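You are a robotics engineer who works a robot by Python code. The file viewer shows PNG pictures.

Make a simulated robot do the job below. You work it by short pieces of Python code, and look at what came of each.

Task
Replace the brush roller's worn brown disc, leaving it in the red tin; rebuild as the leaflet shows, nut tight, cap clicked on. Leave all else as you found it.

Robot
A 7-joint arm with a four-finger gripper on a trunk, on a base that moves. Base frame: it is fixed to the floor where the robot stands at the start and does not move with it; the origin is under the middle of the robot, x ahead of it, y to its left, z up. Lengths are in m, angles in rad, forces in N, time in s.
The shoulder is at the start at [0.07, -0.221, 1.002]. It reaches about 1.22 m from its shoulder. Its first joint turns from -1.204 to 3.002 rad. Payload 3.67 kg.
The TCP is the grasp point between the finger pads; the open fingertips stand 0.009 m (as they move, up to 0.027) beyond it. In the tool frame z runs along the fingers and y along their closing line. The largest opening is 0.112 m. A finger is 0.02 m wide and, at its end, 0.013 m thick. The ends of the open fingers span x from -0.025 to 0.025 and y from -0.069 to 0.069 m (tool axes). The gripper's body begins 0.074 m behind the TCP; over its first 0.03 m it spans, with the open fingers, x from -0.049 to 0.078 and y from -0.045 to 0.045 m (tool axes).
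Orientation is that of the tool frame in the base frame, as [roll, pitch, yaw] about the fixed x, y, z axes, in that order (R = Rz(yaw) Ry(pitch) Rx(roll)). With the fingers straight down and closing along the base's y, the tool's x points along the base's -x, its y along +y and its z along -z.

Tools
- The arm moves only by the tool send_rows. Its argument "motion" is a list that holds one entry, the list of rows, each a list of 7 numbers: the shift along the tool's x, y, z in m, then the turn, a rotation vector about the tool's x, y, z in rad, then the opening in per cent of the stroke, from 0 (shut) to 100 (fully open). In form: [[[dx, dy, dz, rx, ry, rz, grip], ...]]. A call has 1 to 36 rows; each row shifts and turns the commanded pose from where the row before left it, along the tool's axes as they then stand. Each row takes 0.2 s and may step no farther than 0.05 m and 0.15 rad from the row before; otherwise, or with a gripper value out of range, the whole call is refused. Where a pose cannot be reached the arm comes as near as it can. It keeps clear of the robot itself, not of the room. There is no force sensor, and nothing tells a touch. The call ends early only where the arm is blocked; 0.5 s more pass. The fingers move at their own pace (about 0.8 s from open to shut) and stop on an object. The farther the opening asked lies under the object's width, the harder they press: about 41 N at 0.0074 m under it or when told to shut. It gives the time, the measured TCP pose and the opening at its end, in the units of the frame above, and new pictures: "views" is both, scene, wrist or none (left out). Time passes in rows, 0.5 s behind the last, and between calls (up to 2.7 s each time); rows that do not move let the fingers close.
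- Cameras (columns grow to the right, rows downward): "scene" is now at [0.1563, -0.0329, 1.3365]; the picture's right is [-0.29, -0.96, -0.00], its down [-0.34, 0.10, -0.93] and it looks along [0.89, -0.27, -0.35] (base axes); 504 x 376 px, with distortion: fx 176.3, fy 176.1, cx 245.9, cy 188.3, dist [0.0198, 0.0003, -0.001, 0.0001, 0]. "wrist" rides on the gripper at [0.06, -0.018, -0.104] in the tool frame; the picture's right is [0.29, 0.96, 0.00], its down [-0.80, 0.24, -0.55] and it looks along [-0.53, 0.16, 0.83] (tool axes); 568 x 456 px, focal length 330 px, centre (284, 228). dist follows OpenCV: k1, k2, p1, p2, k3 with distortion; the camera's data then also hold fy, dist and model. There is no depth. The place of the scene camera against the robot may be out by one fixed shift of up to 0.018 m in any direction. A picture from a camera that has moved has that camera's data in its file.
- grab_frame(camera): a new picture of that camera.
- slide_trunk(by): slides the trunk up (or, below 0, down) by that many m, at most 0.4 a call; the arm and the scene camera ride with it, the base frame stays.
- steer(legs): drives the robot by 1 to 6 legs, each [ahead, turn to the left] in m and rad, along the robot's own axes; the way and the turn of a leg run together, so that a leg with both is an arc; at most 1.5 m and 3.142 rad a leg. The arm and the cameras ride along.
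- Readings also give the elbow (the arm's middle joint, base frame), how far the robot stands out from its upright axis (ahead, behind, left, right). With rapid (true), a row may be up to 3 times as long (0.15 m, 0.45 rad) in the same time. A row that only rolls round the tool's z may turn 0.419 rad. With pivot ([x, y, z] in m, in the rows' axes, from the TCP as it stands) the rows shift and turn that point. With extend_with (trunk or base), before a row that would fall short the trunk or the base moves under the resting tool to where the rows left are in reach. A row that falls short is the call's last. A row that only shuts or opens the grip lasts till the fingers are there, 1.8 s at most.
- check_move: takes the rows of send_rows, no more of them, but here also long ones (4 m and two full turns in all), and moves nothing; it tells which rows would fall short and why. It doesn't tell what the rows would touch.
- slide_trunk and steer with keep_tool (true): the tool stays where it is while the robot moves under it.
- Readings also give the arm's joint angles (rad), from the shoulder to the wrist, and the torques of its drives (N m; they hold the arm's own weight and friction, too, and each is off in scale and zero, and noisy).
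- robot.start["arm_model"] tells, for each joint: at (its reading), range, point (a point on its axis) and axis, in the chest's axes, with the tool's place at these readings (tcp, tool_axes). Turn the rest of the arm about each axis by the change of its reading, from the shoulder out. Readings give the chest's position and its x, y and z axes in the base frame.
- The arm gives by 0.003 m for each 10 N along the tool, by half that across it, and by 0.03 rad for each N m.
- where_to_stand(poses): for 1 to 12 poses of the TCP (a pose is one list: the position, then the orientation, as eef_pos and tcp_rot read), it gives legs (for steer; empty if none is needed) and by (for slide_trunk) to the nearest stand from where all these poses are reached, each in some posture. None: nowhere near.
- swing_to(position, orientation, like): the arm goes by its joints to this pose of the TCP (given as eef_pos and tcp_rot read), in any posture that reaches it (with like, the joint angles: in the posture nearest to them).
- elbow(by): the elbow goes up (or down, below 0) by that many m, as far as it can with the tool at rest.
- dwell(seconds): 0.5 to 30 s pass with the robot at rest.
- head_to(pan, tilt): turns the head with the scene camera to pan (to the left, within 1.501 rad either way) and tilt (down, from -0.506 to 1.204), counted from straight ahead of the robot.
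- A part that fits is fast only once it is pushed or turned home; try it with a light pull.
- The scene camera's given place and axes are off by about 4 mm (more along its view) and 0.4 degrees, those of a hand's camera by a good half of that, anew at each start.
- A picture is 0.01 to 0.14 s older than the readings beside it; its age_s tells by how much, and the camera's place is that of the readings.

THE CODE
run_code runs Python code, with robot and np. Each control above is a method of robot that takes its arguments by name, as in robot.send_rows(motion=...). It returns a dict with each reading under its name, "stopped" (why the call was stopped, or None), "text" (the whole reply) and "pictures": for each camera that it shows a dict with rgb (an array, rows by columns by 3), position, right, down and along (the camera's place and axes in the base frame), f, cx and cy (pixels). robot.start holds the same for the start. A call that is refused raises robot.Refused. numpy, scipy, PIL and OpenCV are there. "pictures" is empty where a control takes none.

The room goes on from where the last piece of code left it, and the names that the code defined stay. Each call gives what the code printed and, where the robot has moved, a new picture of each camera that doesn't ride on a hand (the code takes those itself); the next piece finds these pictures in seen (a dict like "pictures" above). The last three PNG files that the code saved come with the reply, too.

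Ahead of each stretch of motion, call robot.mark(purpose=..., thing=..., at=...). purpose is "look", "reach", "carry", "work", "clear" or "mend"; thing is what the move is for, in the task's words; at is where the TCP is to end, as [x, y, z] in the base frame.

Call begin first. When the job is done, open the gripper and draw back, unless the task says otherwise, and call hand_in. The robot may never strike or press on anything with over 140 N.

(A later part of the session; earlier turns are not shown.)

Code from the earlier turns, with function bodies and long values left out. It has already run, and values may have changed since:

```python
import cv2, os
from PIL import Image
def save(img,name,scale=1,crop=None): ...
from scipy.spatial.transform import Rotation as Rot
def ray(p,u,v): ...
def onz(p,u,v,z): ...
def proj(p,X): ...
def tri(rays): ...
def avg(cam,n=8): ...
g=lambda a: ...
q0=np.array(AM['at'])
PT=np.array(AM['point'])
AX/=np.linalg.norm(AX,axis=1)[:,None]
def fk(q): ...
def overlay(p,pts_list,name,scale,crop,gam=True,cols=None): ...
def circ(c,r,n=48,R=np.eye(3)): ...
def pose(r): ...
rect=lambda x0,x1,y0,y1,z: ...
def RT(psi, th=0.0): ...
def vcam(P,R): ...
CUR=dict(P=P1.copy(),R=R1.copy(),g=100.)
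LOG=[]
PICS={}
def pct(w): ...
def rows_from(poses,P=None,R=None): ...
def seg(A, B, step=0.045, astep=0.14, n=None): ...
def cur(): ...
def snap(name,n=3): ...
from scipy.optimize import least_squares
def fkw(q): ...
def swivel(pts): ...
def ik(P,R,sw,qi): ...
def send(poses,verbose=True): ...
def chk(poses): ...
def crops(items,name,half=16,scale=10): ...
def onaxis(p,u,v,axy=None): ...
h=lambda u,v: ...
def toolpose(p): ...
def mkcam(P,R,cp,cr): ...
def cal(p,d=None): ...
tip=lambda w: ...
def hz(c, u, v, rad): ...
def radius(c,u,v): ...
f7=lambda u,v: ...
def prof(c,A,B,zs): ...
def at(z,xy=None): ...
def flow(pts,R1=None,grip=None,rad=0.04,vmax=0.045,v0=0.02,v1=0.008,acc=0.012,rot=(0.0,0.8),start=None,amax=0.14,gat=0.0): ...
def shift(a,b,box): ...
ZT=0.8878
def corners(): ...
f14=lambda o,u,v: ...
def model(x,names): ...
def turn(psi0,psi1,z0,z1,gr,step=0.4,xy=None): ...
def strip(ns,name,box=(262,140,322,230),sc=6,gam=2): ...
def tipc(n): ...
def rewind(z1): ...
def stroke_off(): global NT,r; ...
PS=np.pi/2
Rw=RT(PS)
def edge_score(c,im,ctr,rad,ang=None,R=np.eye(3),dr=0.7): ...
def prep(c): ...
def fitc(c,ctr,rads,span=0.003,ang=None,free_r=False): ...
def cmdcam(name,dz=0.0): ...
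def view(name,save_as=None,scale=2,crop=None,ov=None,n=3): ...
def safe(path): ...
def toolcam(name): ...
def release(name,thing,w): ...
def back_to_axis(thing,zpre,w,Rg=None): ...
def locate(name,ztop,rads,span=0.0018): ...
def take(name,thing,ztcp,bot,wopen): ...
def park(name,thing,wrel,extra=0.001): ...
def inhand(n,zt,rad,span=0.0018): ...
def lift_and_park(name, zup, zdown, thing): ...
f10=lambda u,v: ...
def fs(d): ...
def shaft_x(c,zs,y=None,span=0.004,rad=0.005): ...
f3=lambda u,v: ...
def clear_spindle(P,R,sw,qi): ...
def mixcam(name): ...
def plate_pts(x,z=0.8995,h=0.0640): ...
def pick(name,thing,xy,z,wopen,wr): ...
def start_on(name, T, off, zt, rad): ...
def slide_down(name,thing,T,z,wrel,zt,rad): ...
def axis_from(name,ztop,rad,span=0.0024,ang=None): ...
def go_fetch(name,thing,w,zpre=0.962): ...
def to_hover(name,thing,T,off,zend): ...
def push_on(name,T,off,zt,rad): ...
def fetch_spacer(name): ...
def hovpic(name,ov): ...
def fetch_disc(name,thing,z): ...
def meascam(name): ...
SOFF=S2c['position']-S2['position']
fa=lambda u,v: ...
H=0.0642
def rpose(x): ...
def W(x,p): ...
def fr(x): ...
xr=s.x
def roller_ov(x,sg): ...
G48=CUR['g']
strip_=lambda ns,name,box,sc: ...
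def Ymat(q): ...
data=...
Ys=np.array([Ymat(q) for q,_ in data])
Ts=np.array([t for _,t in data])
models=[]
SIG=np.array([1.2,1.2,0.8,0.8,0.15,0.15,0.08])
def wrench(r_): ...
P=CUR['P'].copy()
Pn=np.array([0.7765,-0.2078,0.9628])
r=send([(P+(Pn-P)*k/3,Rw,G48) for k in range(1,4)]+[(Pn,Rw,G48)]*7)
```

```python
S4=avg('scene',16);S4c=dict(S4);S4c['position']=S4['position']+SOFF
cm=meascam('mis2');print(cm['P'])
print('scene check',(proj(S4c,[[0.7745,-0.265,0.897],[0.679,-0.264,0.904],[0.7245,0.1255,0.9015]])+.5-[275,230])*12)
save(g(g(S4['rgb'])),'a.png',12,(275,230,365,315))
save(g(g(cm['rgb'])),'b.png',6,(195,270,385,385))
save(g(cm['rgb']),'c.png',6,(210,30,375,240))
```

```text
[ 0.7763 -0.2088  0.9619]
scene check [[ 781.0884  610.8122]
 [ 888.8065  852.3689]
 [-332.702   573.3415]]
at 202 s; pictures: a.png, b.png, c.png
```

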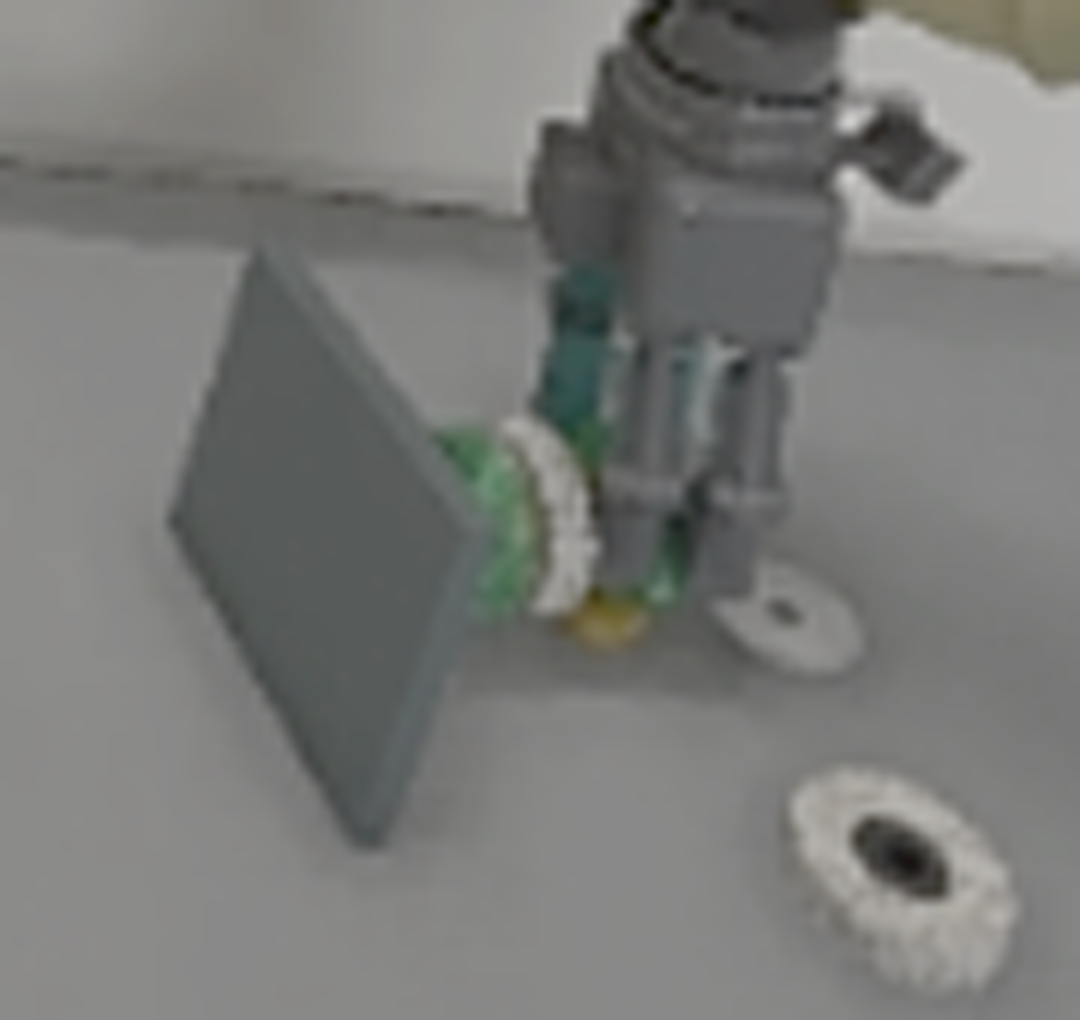

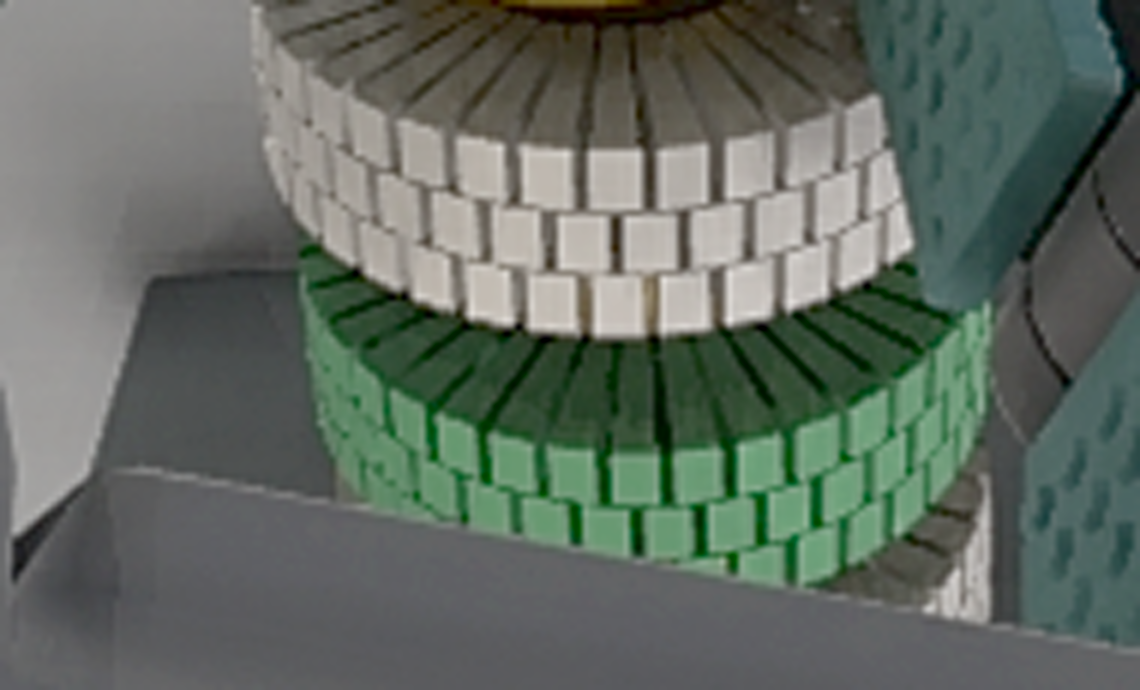

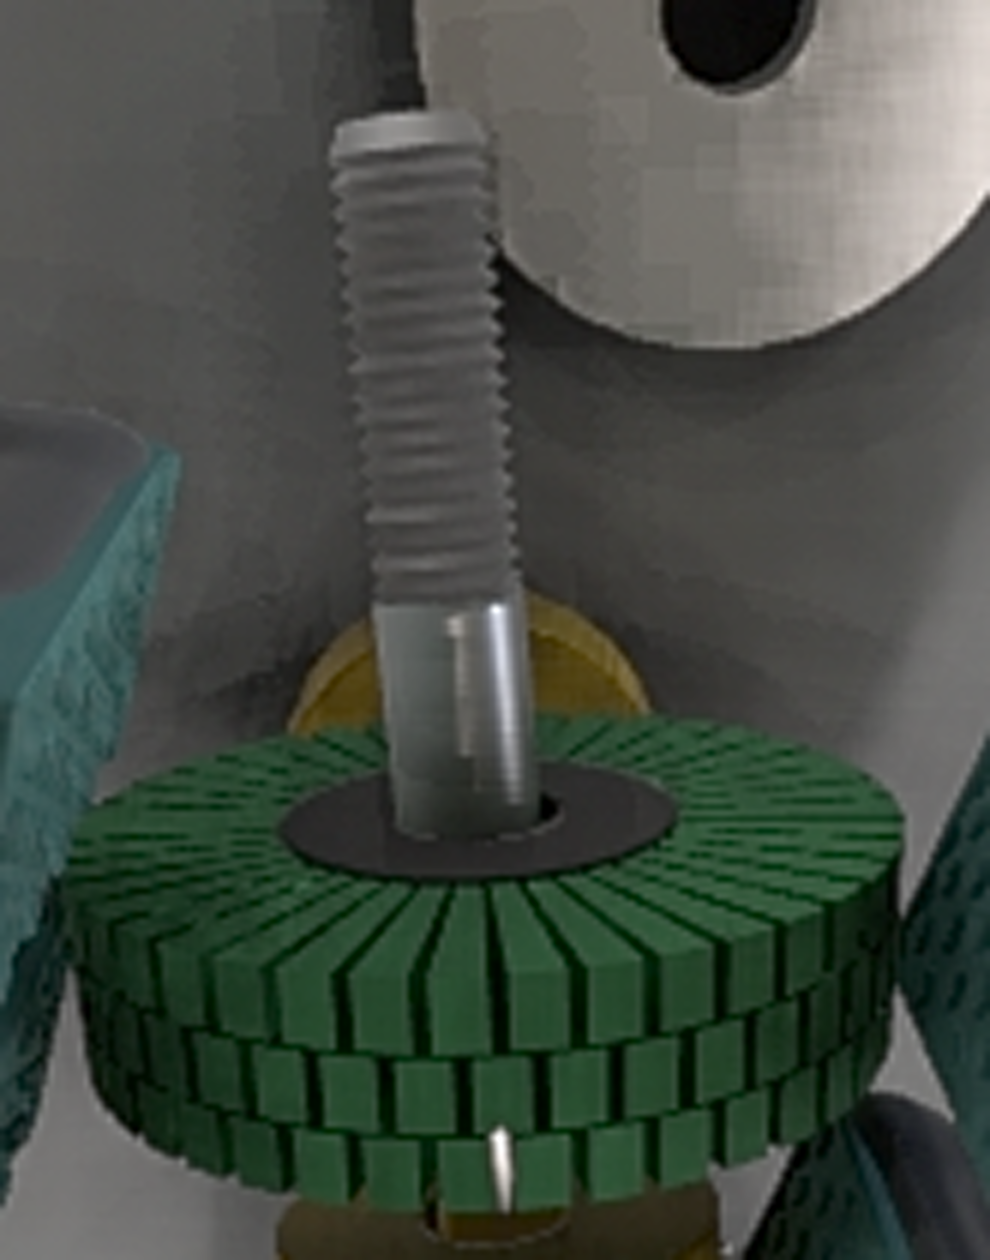

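```python
fb=lambda u,v:(275+u/12-.5-0.5,230+v/12-.5-0.1)
fc=lambda u,v:(210+u/6-.5,30+v/6-.5);fd=lambda u,v:(195+u/6-.5,270+v/6-.5)
def dcurve(cam,pts3,uv):
    q=proj(cam,pts3);d=np.linalg.norm(q-np.array(uv),axis=1);i=np.argmin(d[:-1]+d[1:]);a,b=q[i],q[i+1];t=(b-a)/np.linalg.norm(b-a);e=np.array(uv)-a;return t[0]*e[1]-t[1]*e[0]
def fd_(x):
    R=Rot.from_euler('z',x[3]).as_matrix()@Rot.from_euler('x',x[4]).as_matrix();res=[]
    for rr,dz,pts in [(.029,0,[(57,890),(905,825),(470,963),(250,962),(750,925),(600,716),(200,760)]),(.014,0,[(277,835),(682,800),(490,878),(380,765),(600,765)]),(.029,-.016,[(460,1211),(250,1190),(750,1160)])]:
        C_=circ(x[:3]+R[:,2]*dz,rr,200,R);res+=[dcurve(cm,C_,fc(*uv)) for uv in pts]
    return np.array(res)
s=least_squares(fd_,[0.778,-0.215,0.935,0.4,1.7],x_scale=0.01);xd=s.x;print(xd,s.fun.round(1))
Rd=Rot.from_euler('z',xd[3]).as_matrix()@Rot.from_euler('x',xd[4]).as_matrix();DC=xd[:3]-Rd[:,2]*0.008
print('disc centre',DC,'in tool',cm['R'].T@(DC-cm['P']))
so=[((165,523),[H,-H,0]),((358,850),[-H,-H,0]),((258,238),[H,H,0]),((466,537),[-H,H,0]),((287,236),[H,H,.012]),((384,848),[-H,-H,.012])]
def fr(x):
    res=[(proj(S4c,W(x,p))[0]-fb(*uv))/0.7 for uv,p in so]
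    res.append((proj(cm,W(x,[0,0,0.1827]))[0]-fc(408,117))/1.5)
    res.append((proj(cm,W(x,[H,-H,0.012]))[0]-fd(148,279))/1.0)
    res.append((W(x,[0,0,x[6]])[0]-xd[:3])/0.001)
    res.append((W(x,[[H,-H,0.012],[-H,-H,0.012]])[:,2]-ZT)/0.001)
    o,R=rpose(x)
    res.append([dcurve(cm,circ(W(x,[0,0,x[7]])[0],.029,200,R),fd(*uv)) for uv in [(610,148),(400,118),(850,105),(255,15)]])
    res.append([dcurve(cm,circ(W(x,[0,0,x[8]])[0],.029,200,R),fd(*uv)) for uv in [(630,452),(400,385),(880,390),(302,275),(990,300)]])
    return np.concatenate(res)
s=least_squares(fr,np.r_[xr[:7],0.096,0.071],x_scale=0.01);xr=s.x;print(xr,s.fun.round(1))
overlay(cm,roller_ov(xr,xr[6]),'a.png',3,(170,20,420,400))
overlay(S4c,roller_ov(xr,xr[6])[:2],'b.png',10,(270,225,375,320))
print(W(xr,[[H,-H,0],[-H,-H,0],[H,-H,.012],[-H,-H,.012]]))
```

```text
[ 0.779  -0.2149  0.9323  0.3602  1.6813] [ 1.2  0.3 -0.2  0.9  0.9 -1.1 -0.2 -0.3  0.7  0.   1.3  0.  -0.7 -0.7
 -0.7]
disc centre [ 0.7762 -0.2074  0.9332] in tool [-0.0013  0.0001  0.0287]
[ 0.7257 -0.0876  0.9539  0.3932  1.7237  0.0125  0.1396  0.0956  0.0694] [ 0.7  0.9 -0.3  0.4 -0.6  1.3 -0.2  0.3 -0.5  1.4  0.5  0.2  1.4 -0.7
  0.8  0.5 -0.4 -0.2  0.3  1.6  0.  -0.3 -0.9  1.1  0.7 -0.2 -1.5  0.2
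  0.5  2.2]
[[ 0.7821 -0.0538  0.8912]
 [ 0.6634 -0.1028  0.8896]
 [ 0.7866 -0.0647  0.8894]
 [ 0.6679 -0.1137  0.8878]]
at 202 s; pictures: a.png, b.png
```

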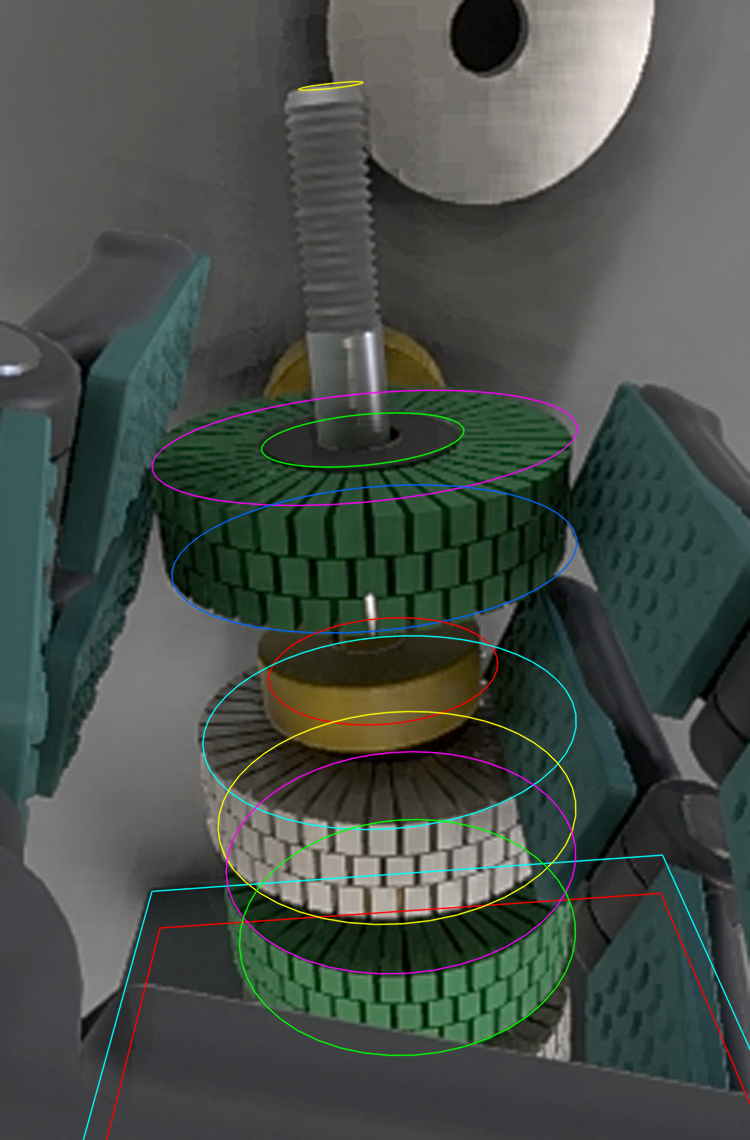

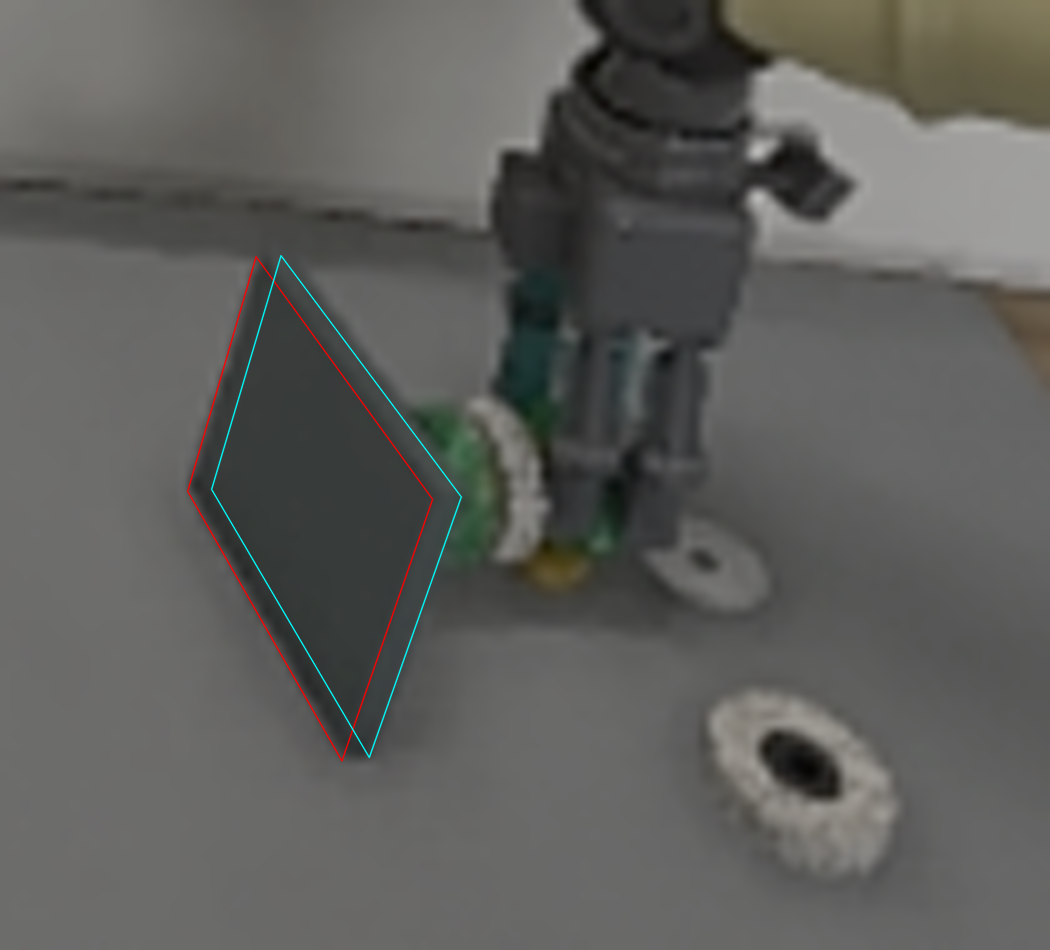

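```python
YAW=0.385
e1=np.array([np.cos(YAW),np.sin(YAW),0]);e2=np.array([-np.sin(YAW),np.cos(YAW),0]);e3=np.array([0,0,1.])
PIV=np.mean(W(xr,[[H,-H,.012],[-H,-H,.012]]),0);PIV[2]=ZT
def rot_about(p,piv,a): return piv+Rot.from_rotvec(e1*a).apply(p-piv)
rad_=np.linalg.norm(np.cross(DC-PIV,e1));print('radius',rad_)
P=CUR['P'].copy()
da=0.060
print(rot_about(DC,PIV,da)-DC)
robot.mark(purpose='mend',thing='brush roller',at=(P+rot_about(DC,PIV,da)-DC).tolist())
r=send([(P+rot_about(DC,PIV,da*k/4)-DC,Rw,G48) for k in range(1,5)])
print(r['chest position'],wrench(r))
w=snap('mis3',3);strip_(['mis2','mis3'],'a.png',(190,20,410,400),3)
S5=avg('scene',8);save(g(g(S5['rgb'])),'b.png',10,(275,240,365,305))
```

```text
radius 0.13575439863428748
[ 0.0009 -0.0023 -0.0078]
t 202.8 cmd [ 0.7774 -0.2101  0.955 ] err mm [-1.1 -0.5  2.3] rot mrad [ 3. -1.  8.] w 0.0555 q [ 2.44  1.34  0.53  1.96 -1.48 -1.33 -0.62] tq [ 20.1 -27.1  14.5  -0.5   0.8   0.4   0.6]
[0.001, -0.0013, 1.2029] (array([-4.9,  0.3, -3.1,  2. ,  0.8,  0.3,  0.3]), array([-0.4, -6.6,  8.4,  0.8, -0.5,  0.3]))
at 203 s; pictures: scene, a.png, b.png
```

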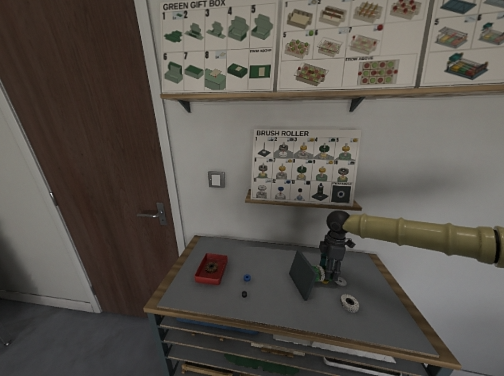

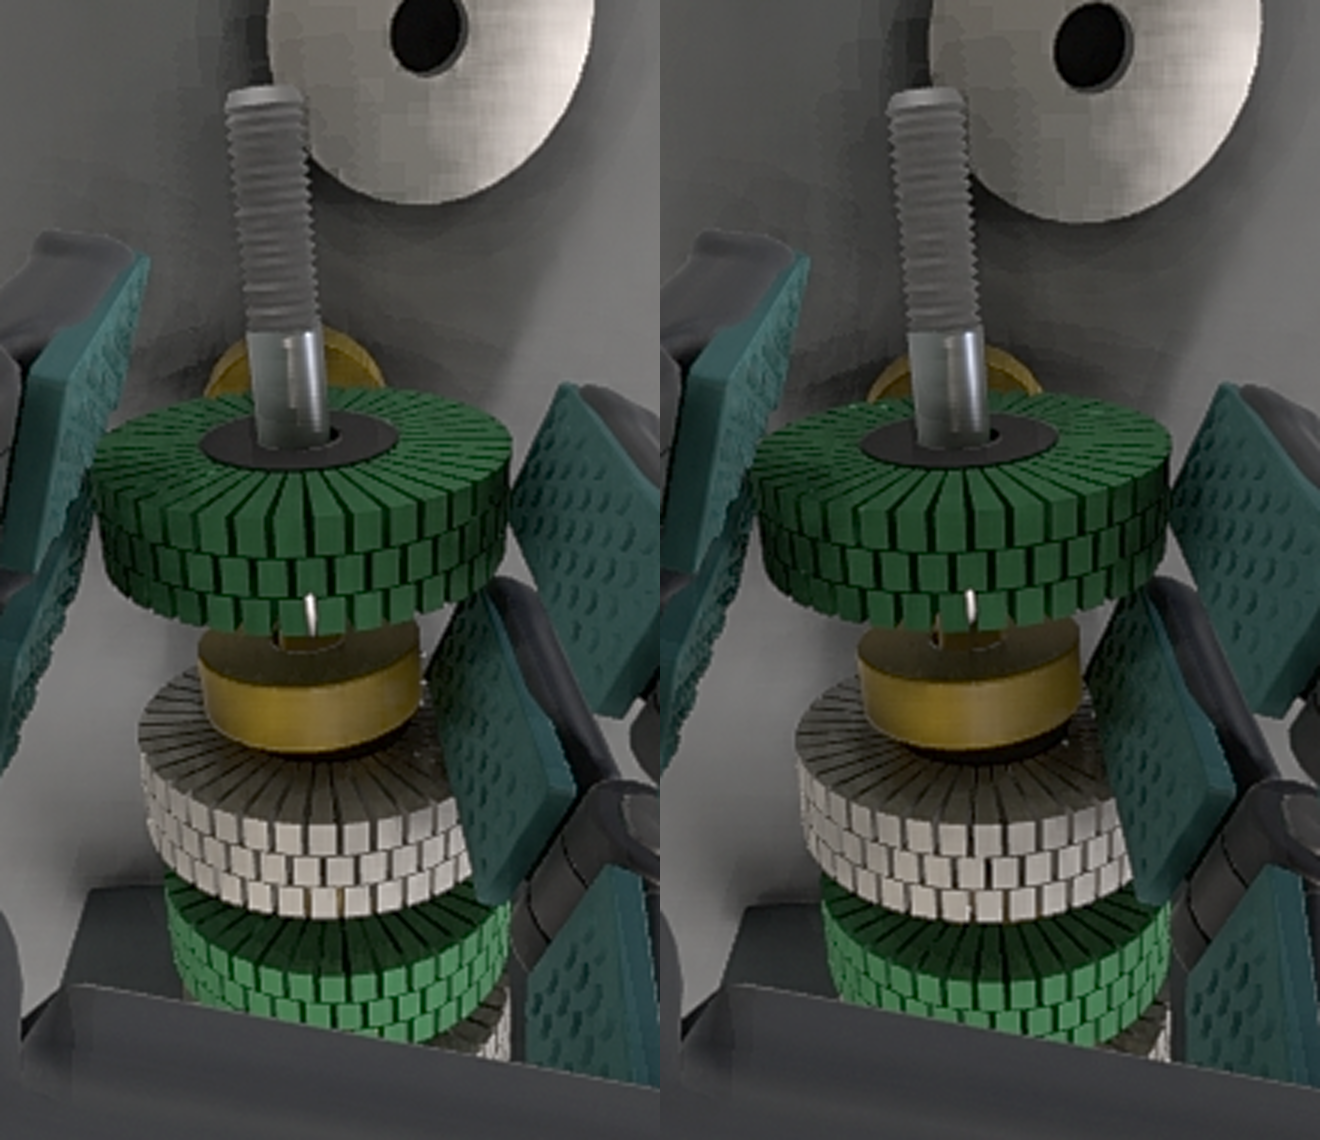

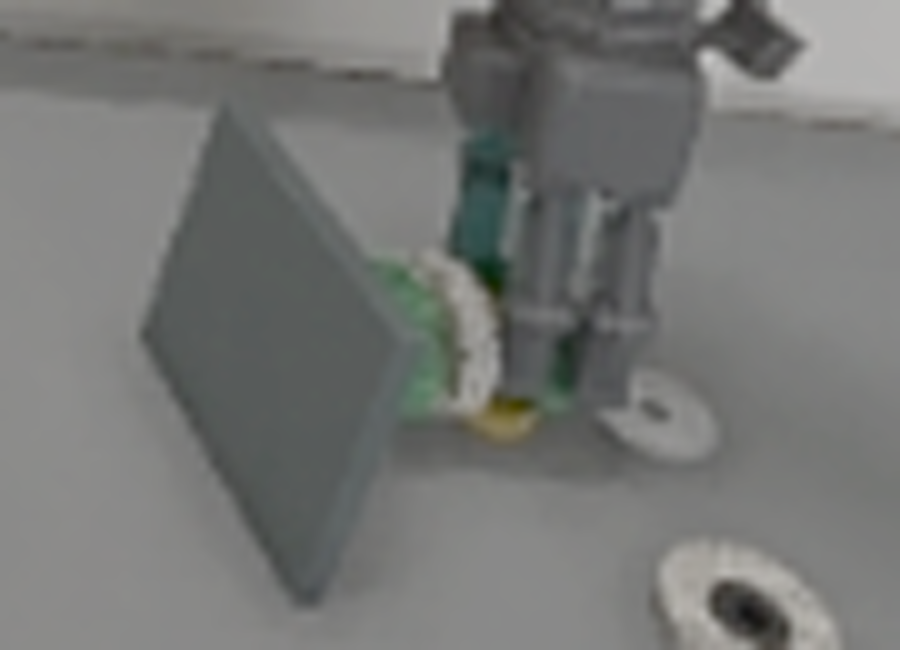

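```python
P=CUR['P'].copy()+[0,-0.0005,0.002]
robot.mark(purpose='mend',thing='brush roller',at=P.tolist())
r=send([(P,Rw,G48),(P,Rw,pct(0.074))])
print(r['chest position'],wrench(r))
w=snap('mis4',3);strip_(['mis3','mis4'],'a.png',(190,20,410,400),3)
cm=meascam('mis4');save(g(cm['rgb']),'c.png',6,(210,30,375,240))
```

```text
t 203.5 cmd [ 0.7774 -0.2106  0.957 ] err mm [-3.  -0.2 -2.7] rot mrad [ 4. -3.  3.] w 0.0741 q [ 2.44  1.34  0.53  1.96 -1.48 -1.33 -0.61] tq [ 25.4 -28.5  18.2  -2.3   0.2   0.4   0.4]
[0.0012, -0.0003, 1.2034] (array([ 0.6, -0.9,  0.6,  0.2,  0.1,  0.3,  0.1]), array([-1.2, -2.6, -0.3,  0.3, -0.2,  0.1]))
at 204 s; pictures: scene, a.png, c.png
```

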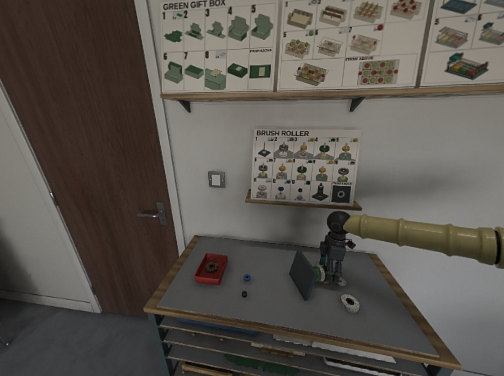

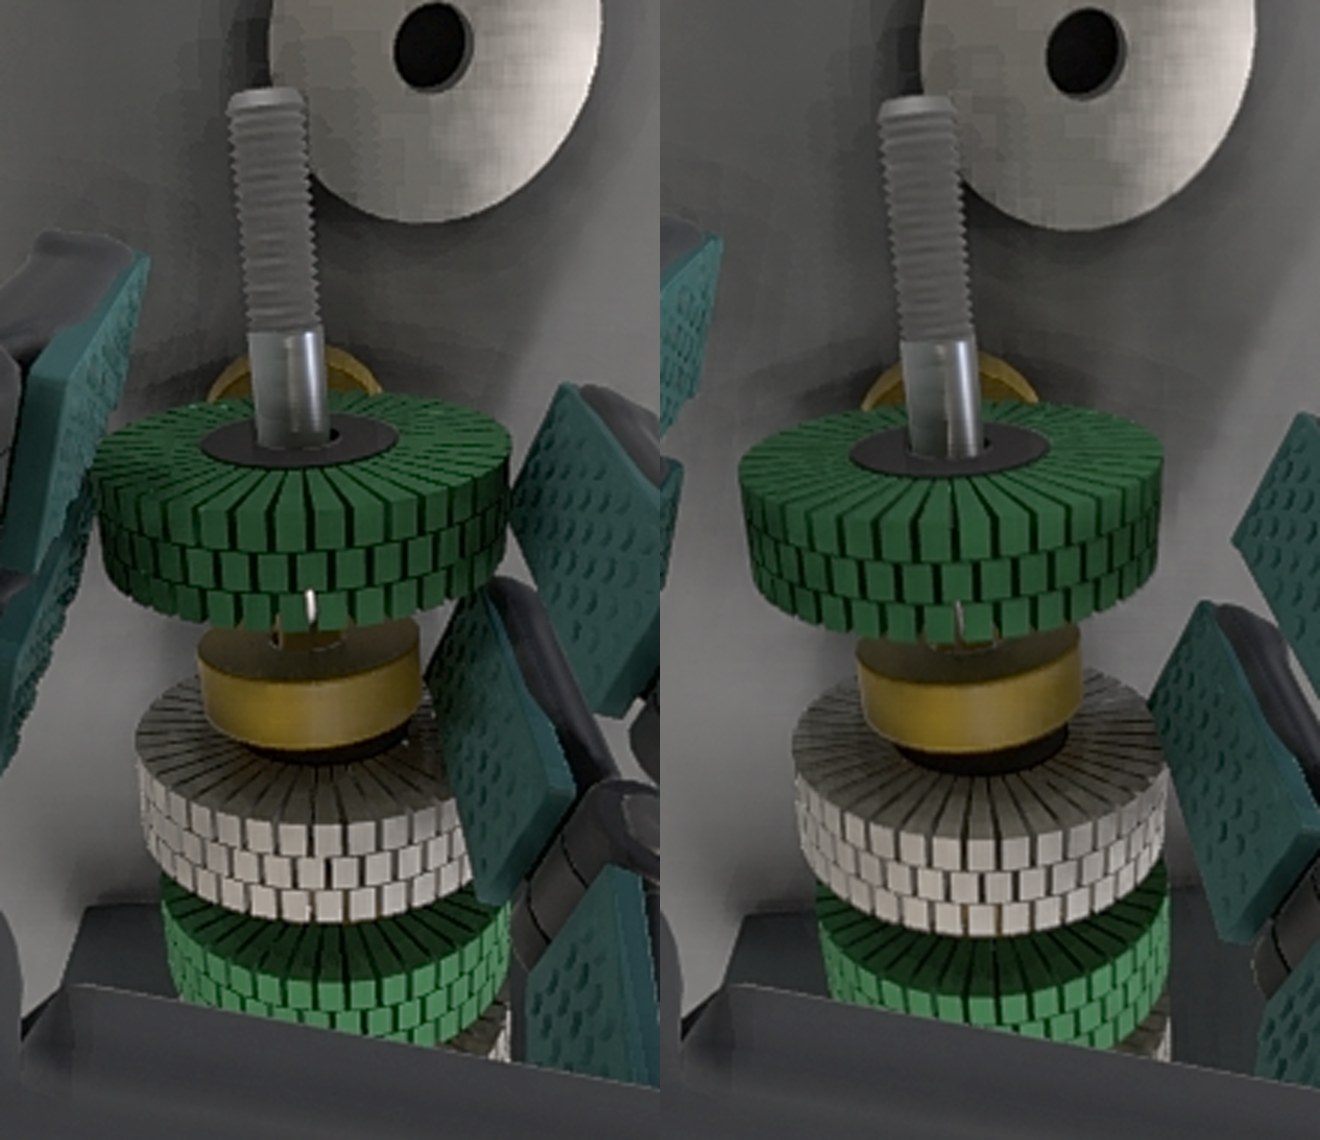

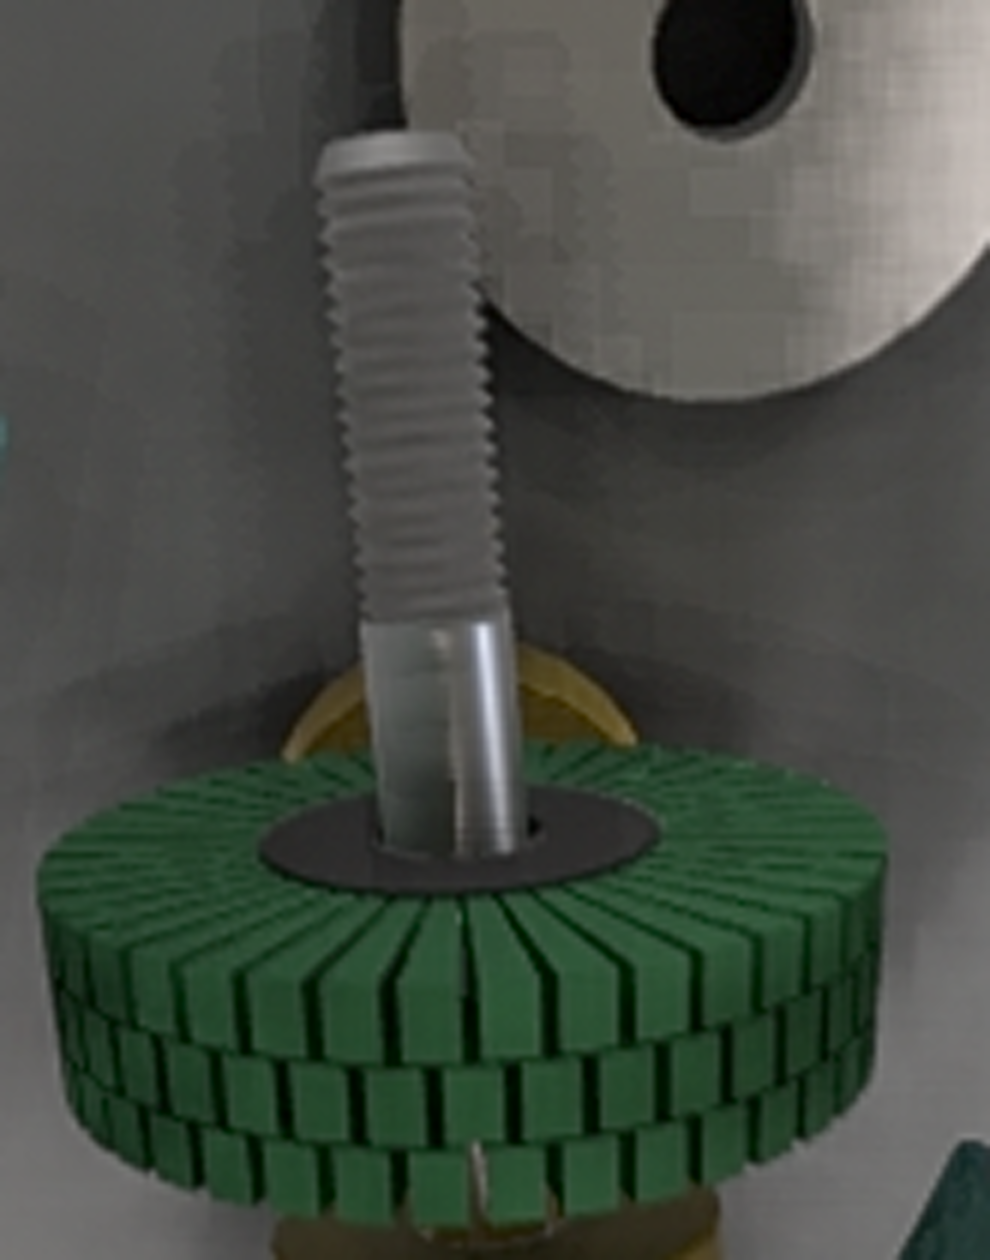

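```python
cm=cmdcam('mis4',-0.0012)
def fd_(x):
    R=Rot.from_euler('z',x[3]).as_matrix()@Rot.from_euler('x',x[4]).as_matrix();res=[]
    for rr,dz,pts in [(.029,0,[(38,885),(888,845),(440,985),(230,975),(700,955),(600,745),(200,785)]),(.014,0,[(258,852),(662,825),(470,893),(350,798),(600,792)]),(.029,-.016,[(460,1226),(240,1200),(740,1175)])]:
        C_=circ(x[:3]+R[:,2]*dz,rr,200,R);res+=[dcurve(cm,C_,fc(*uv)) for uv in pts]
    return np.array(res)
s=least_squares(fd_,xd,x_scale=0.01);xd=s.x;print(xd,s.fun.round(1))
Rd=Rot.from_euler('z',xd[3]).as_matrix()@Rot.from_euler('x',xd[4]).as_matrix();DC=xd[:3]-Rd[:,2]*0.008;print('disc centre',DC)
Ry=RT(PS+YAW)
Pg=np.array([DC[0],DC[1],0.9265+0.014+0.0012])
robot.mark(purpose='mend',thing='brush roller',at=Pg.tolist())
path=seg(cur(),(Pg,Ry,pct(0.074)),n=5)
r=safe(path+[(Pg,Ry,pct(0.074))]);print(wrench(r))
w=snap('mis5',3)
r=send([(Pg,Ry,pct(0.064)),(Pg,Ry,0)]);print(wrench(r))
w=snap('mis6',3);strip_(['mis5','mis6'],'a.png',(180,20,410,400),3)
```

```text
[ 0.7805 -0.2145  0.9257  0.3404  1.7046] [ 1.   0.7  0.8  0.8  1.2 -0.8 -1.   0.6  0.4 -0.9  0.5  0.6 -0.6 -1.6
 -0.6]
disc centre [ 0.7779 -0.207   0.9267]
t 205.1 cmd [ 0.7779 -0.207   0.9417] err mm [-1.5 -0.4 -1.9] rot mrad [1. 3. 6.] w 0.0741 q [ 2.41  1.32  0.52  1.96 -1.48 -1.3  -0.99] tq [ 26.6 -26.5  17.6  -1.6   0.    0.1   0.4]
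(array([ 1.3,  0.3,  0.2,  0.9, -0. , -0.1,  0.1]), array([ 4.3,  2.1, -2. , -0.4,  0.9,  0.1]))
t 206.6 cmd [ 0.7779 -0.207   0.9417] err mm [-1.6 -0.2 -1.9] rot mrad [ 5.  1. -2.] w 0.0579 q [ 2.42  1.32  0.52  1.96 -1.48 -1.3  -0.99] tq [ 26.  -27.3  18.3  -3.3  -0.1   0.6   0.3]
(array([ 0.7, -0.4,  0.8, -0.8, -0.1,  0.4,  0. ]), array([-2.6, -0.8, -0.3, -0.1, -0.2, -0. ]))
at 207 s; pictures: scene, a.png
```

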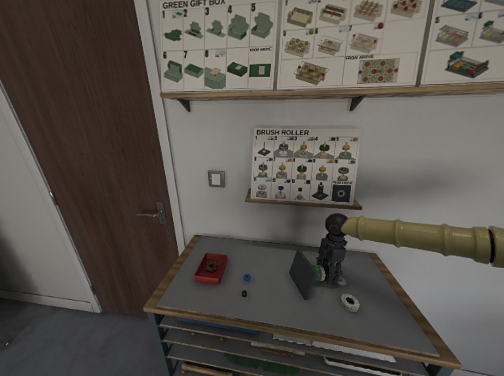

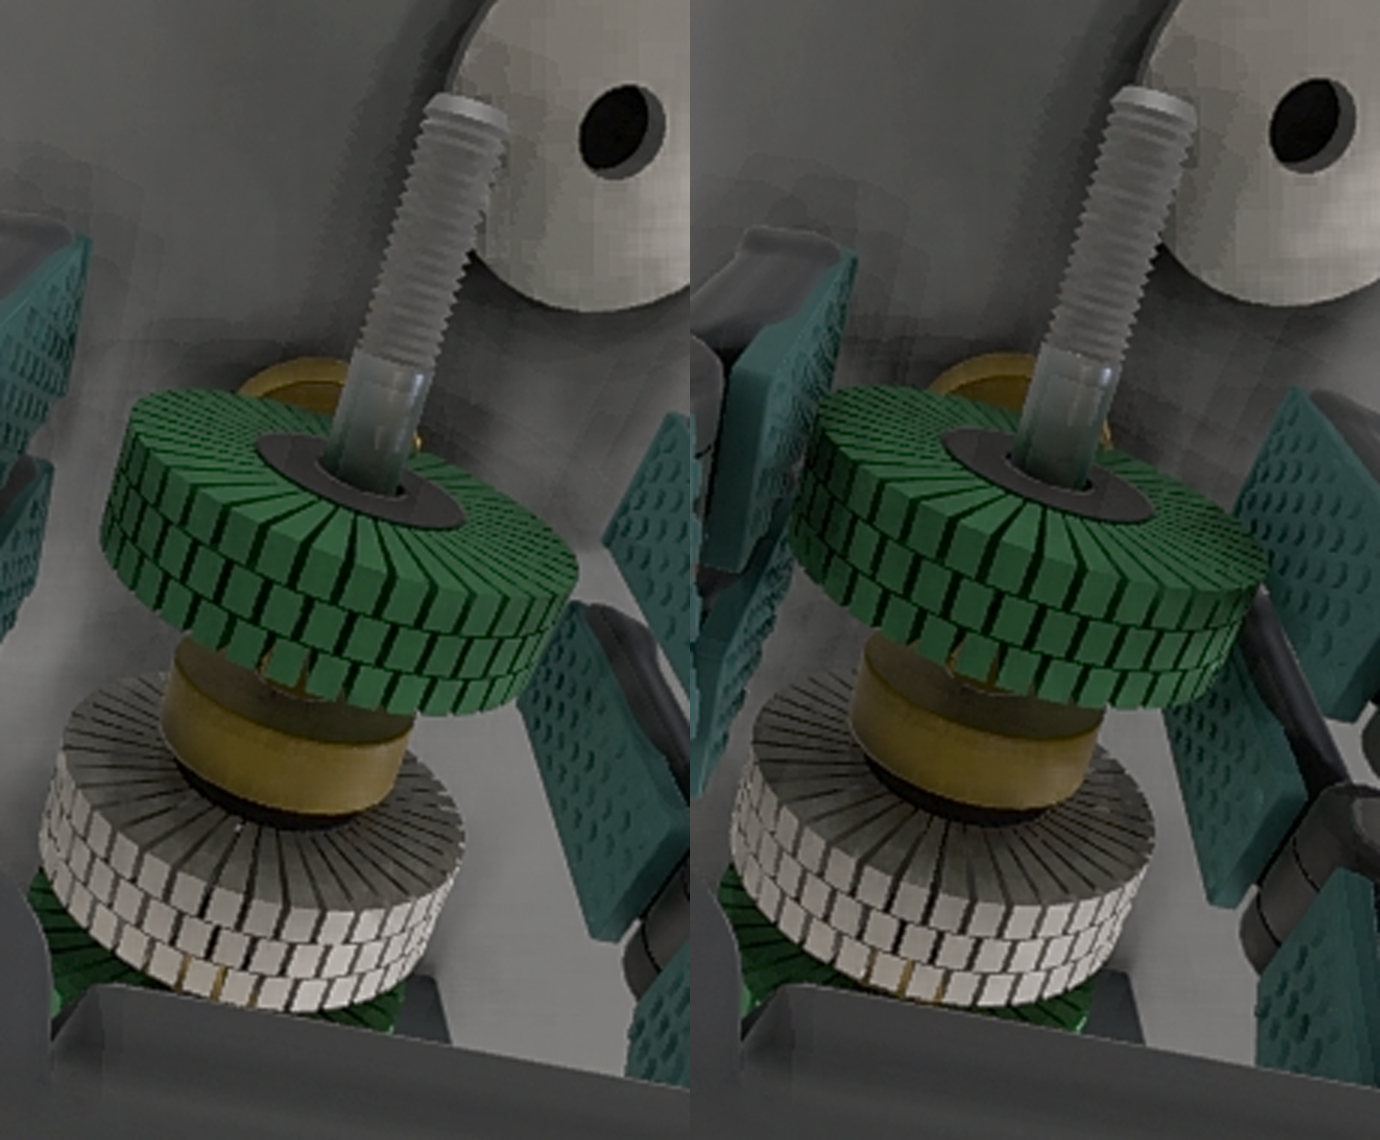

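```python
Pc0=CUR['P'].copy();D0=np.array([0.7765,-0.2075,0.9265])
v=D0-PIV;hh=-(v@e2);rad_=np.hypot(hh,v[2]);sc_=np.sqrt(rad_**2-H**2);A0=np.arctan2(hh,v[2])+np.arctan2(H,sc_);print(np.degrees(A0),sc_+0.012)
def disc_at(a):
    if a>=np.pi/2: return rot_about(D0,PIV,a-A0)
    return rot_about(rot_about(D0,PIV,np.pi/2-A0),PIV+0.012*e2,a-np.pi/2)
def arc(degs): return [(Pc0+disc_at(np.radians(d))-D0,Ry,0) for d in degs]
print(disc_at(0))
chk(arc(np.arange(98,-1,-4)))
robot.mark(purpose='mend',thing='brush roller',at=arc([0])[0][0].tolist())
r=send(arc([100,97,93.5,90,86,82,78,74,71,70]));print(r['chest position'],wrench(r))
def both(name):
    w=snap(name,3);S=avg('scene',6)
    a=cv2.resize(g(w['rgb'])[0:400,170:420],None,fx=2.5,fy=2.5,interpolation=cv2.INTER_CUBIC)
    b=cv2.resize(g(S['rgb'])[215:315,250:360],None,fx=10,fy=10,interpolation=cv2.INTER_CUBIC)
    Image.fromarray(np.hstack([a,b])).save('a.png')
both('mis7')
```

```text
101.8590609772766 0.12941672283915387
[ 0.6998 -0.0182  1.0172]
every row is in reach
t 208.9 cmd [ 0.7627 -0.1695  1.0076] err mm [-2.  -1.7 -1.6] rot mrad [-14.  -4.  -2.] w 0.0512 q [ 2.49  1.26  0.56  2.   -1.41 -1.37 -0.91] tq [ 28.2 -27.7  18.8  -4.6   0.3   0.9   0.3]
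[0.0008, -0.0018, 1.2001] (array([ 2.2, -0.8,  1.5, -0.8,  0.3,  0.8,  0. ]), array([-2.2, -1.6, -2.3, -0.5, -0.3,  0. ]))
at 209 s; pictures: scene, a.png
```

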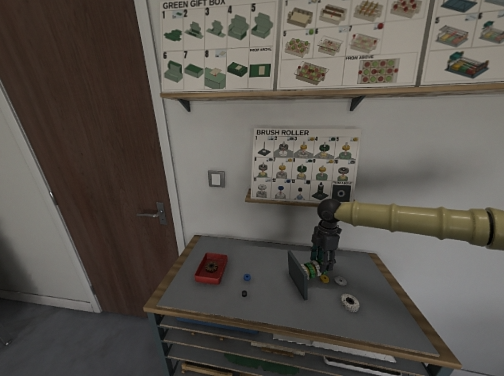

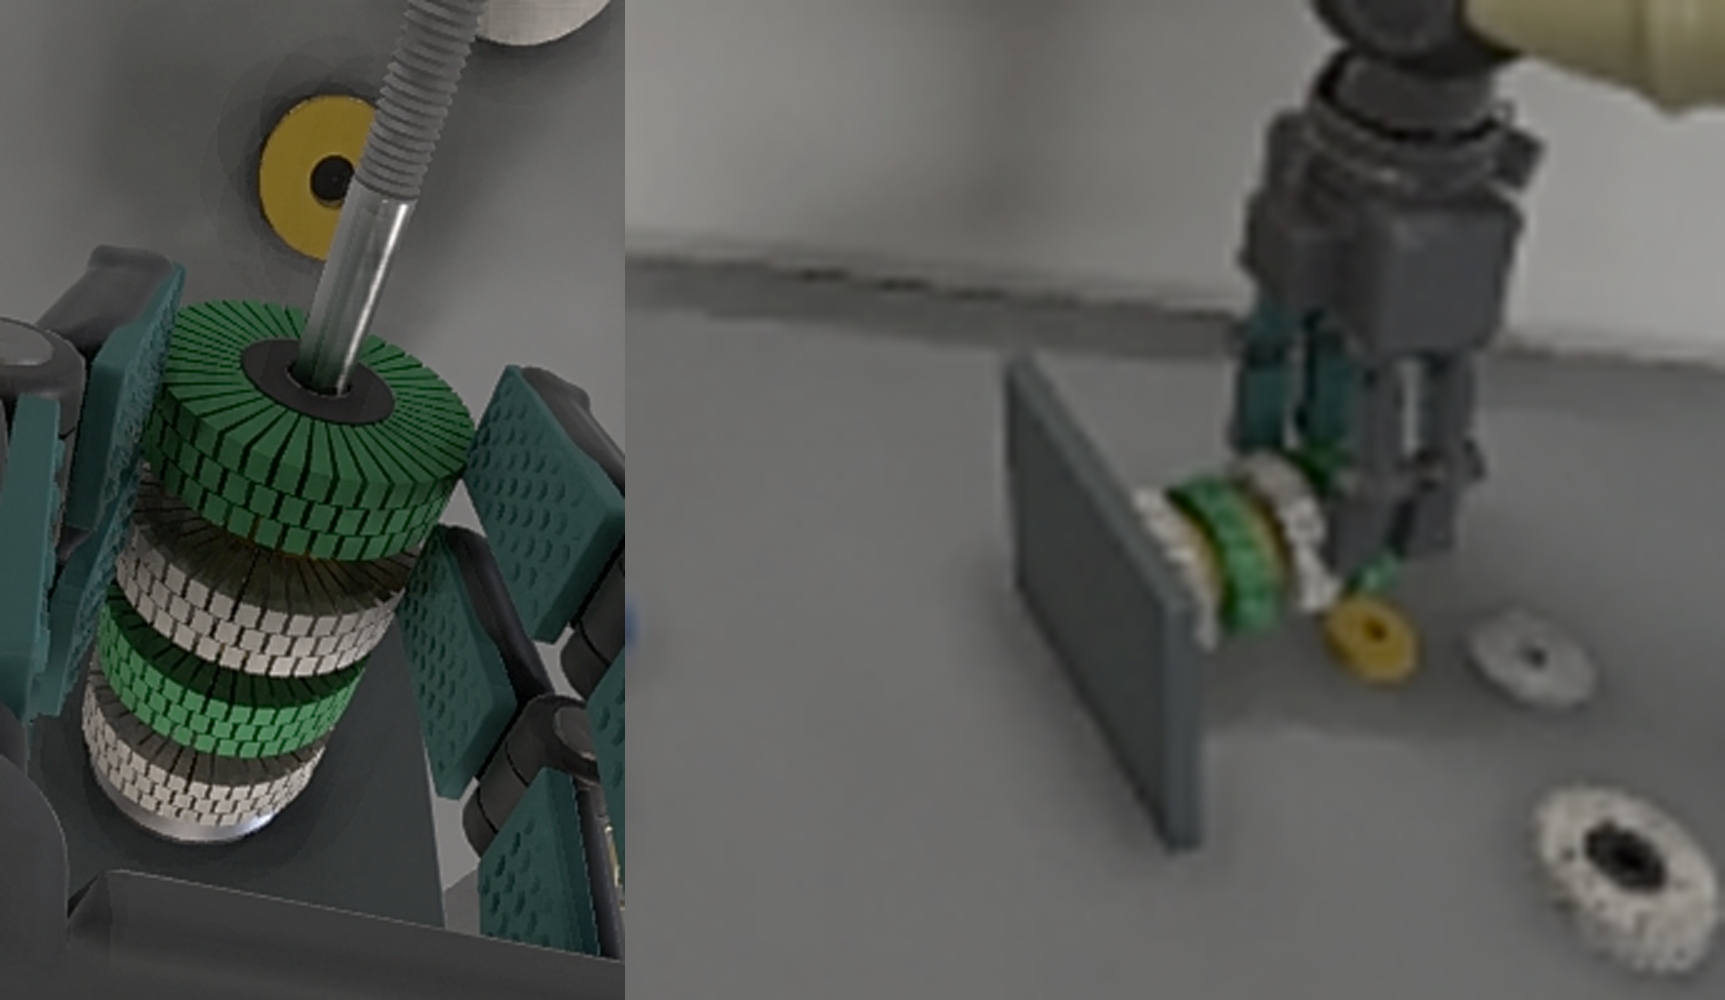

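```python
cm=meascam('mis7');S6=avg('scene',16);S6c=dict(S6);S6c['position']=S6['position']+SOFF
save(g(cm['rgb']),'a.png',6,(200,90,380,350))
save(g(g(S6['rgb'])),'b.png',12,(275,230,365,315))
```

```text
at 209 s; pictures: a.png, b.png
```

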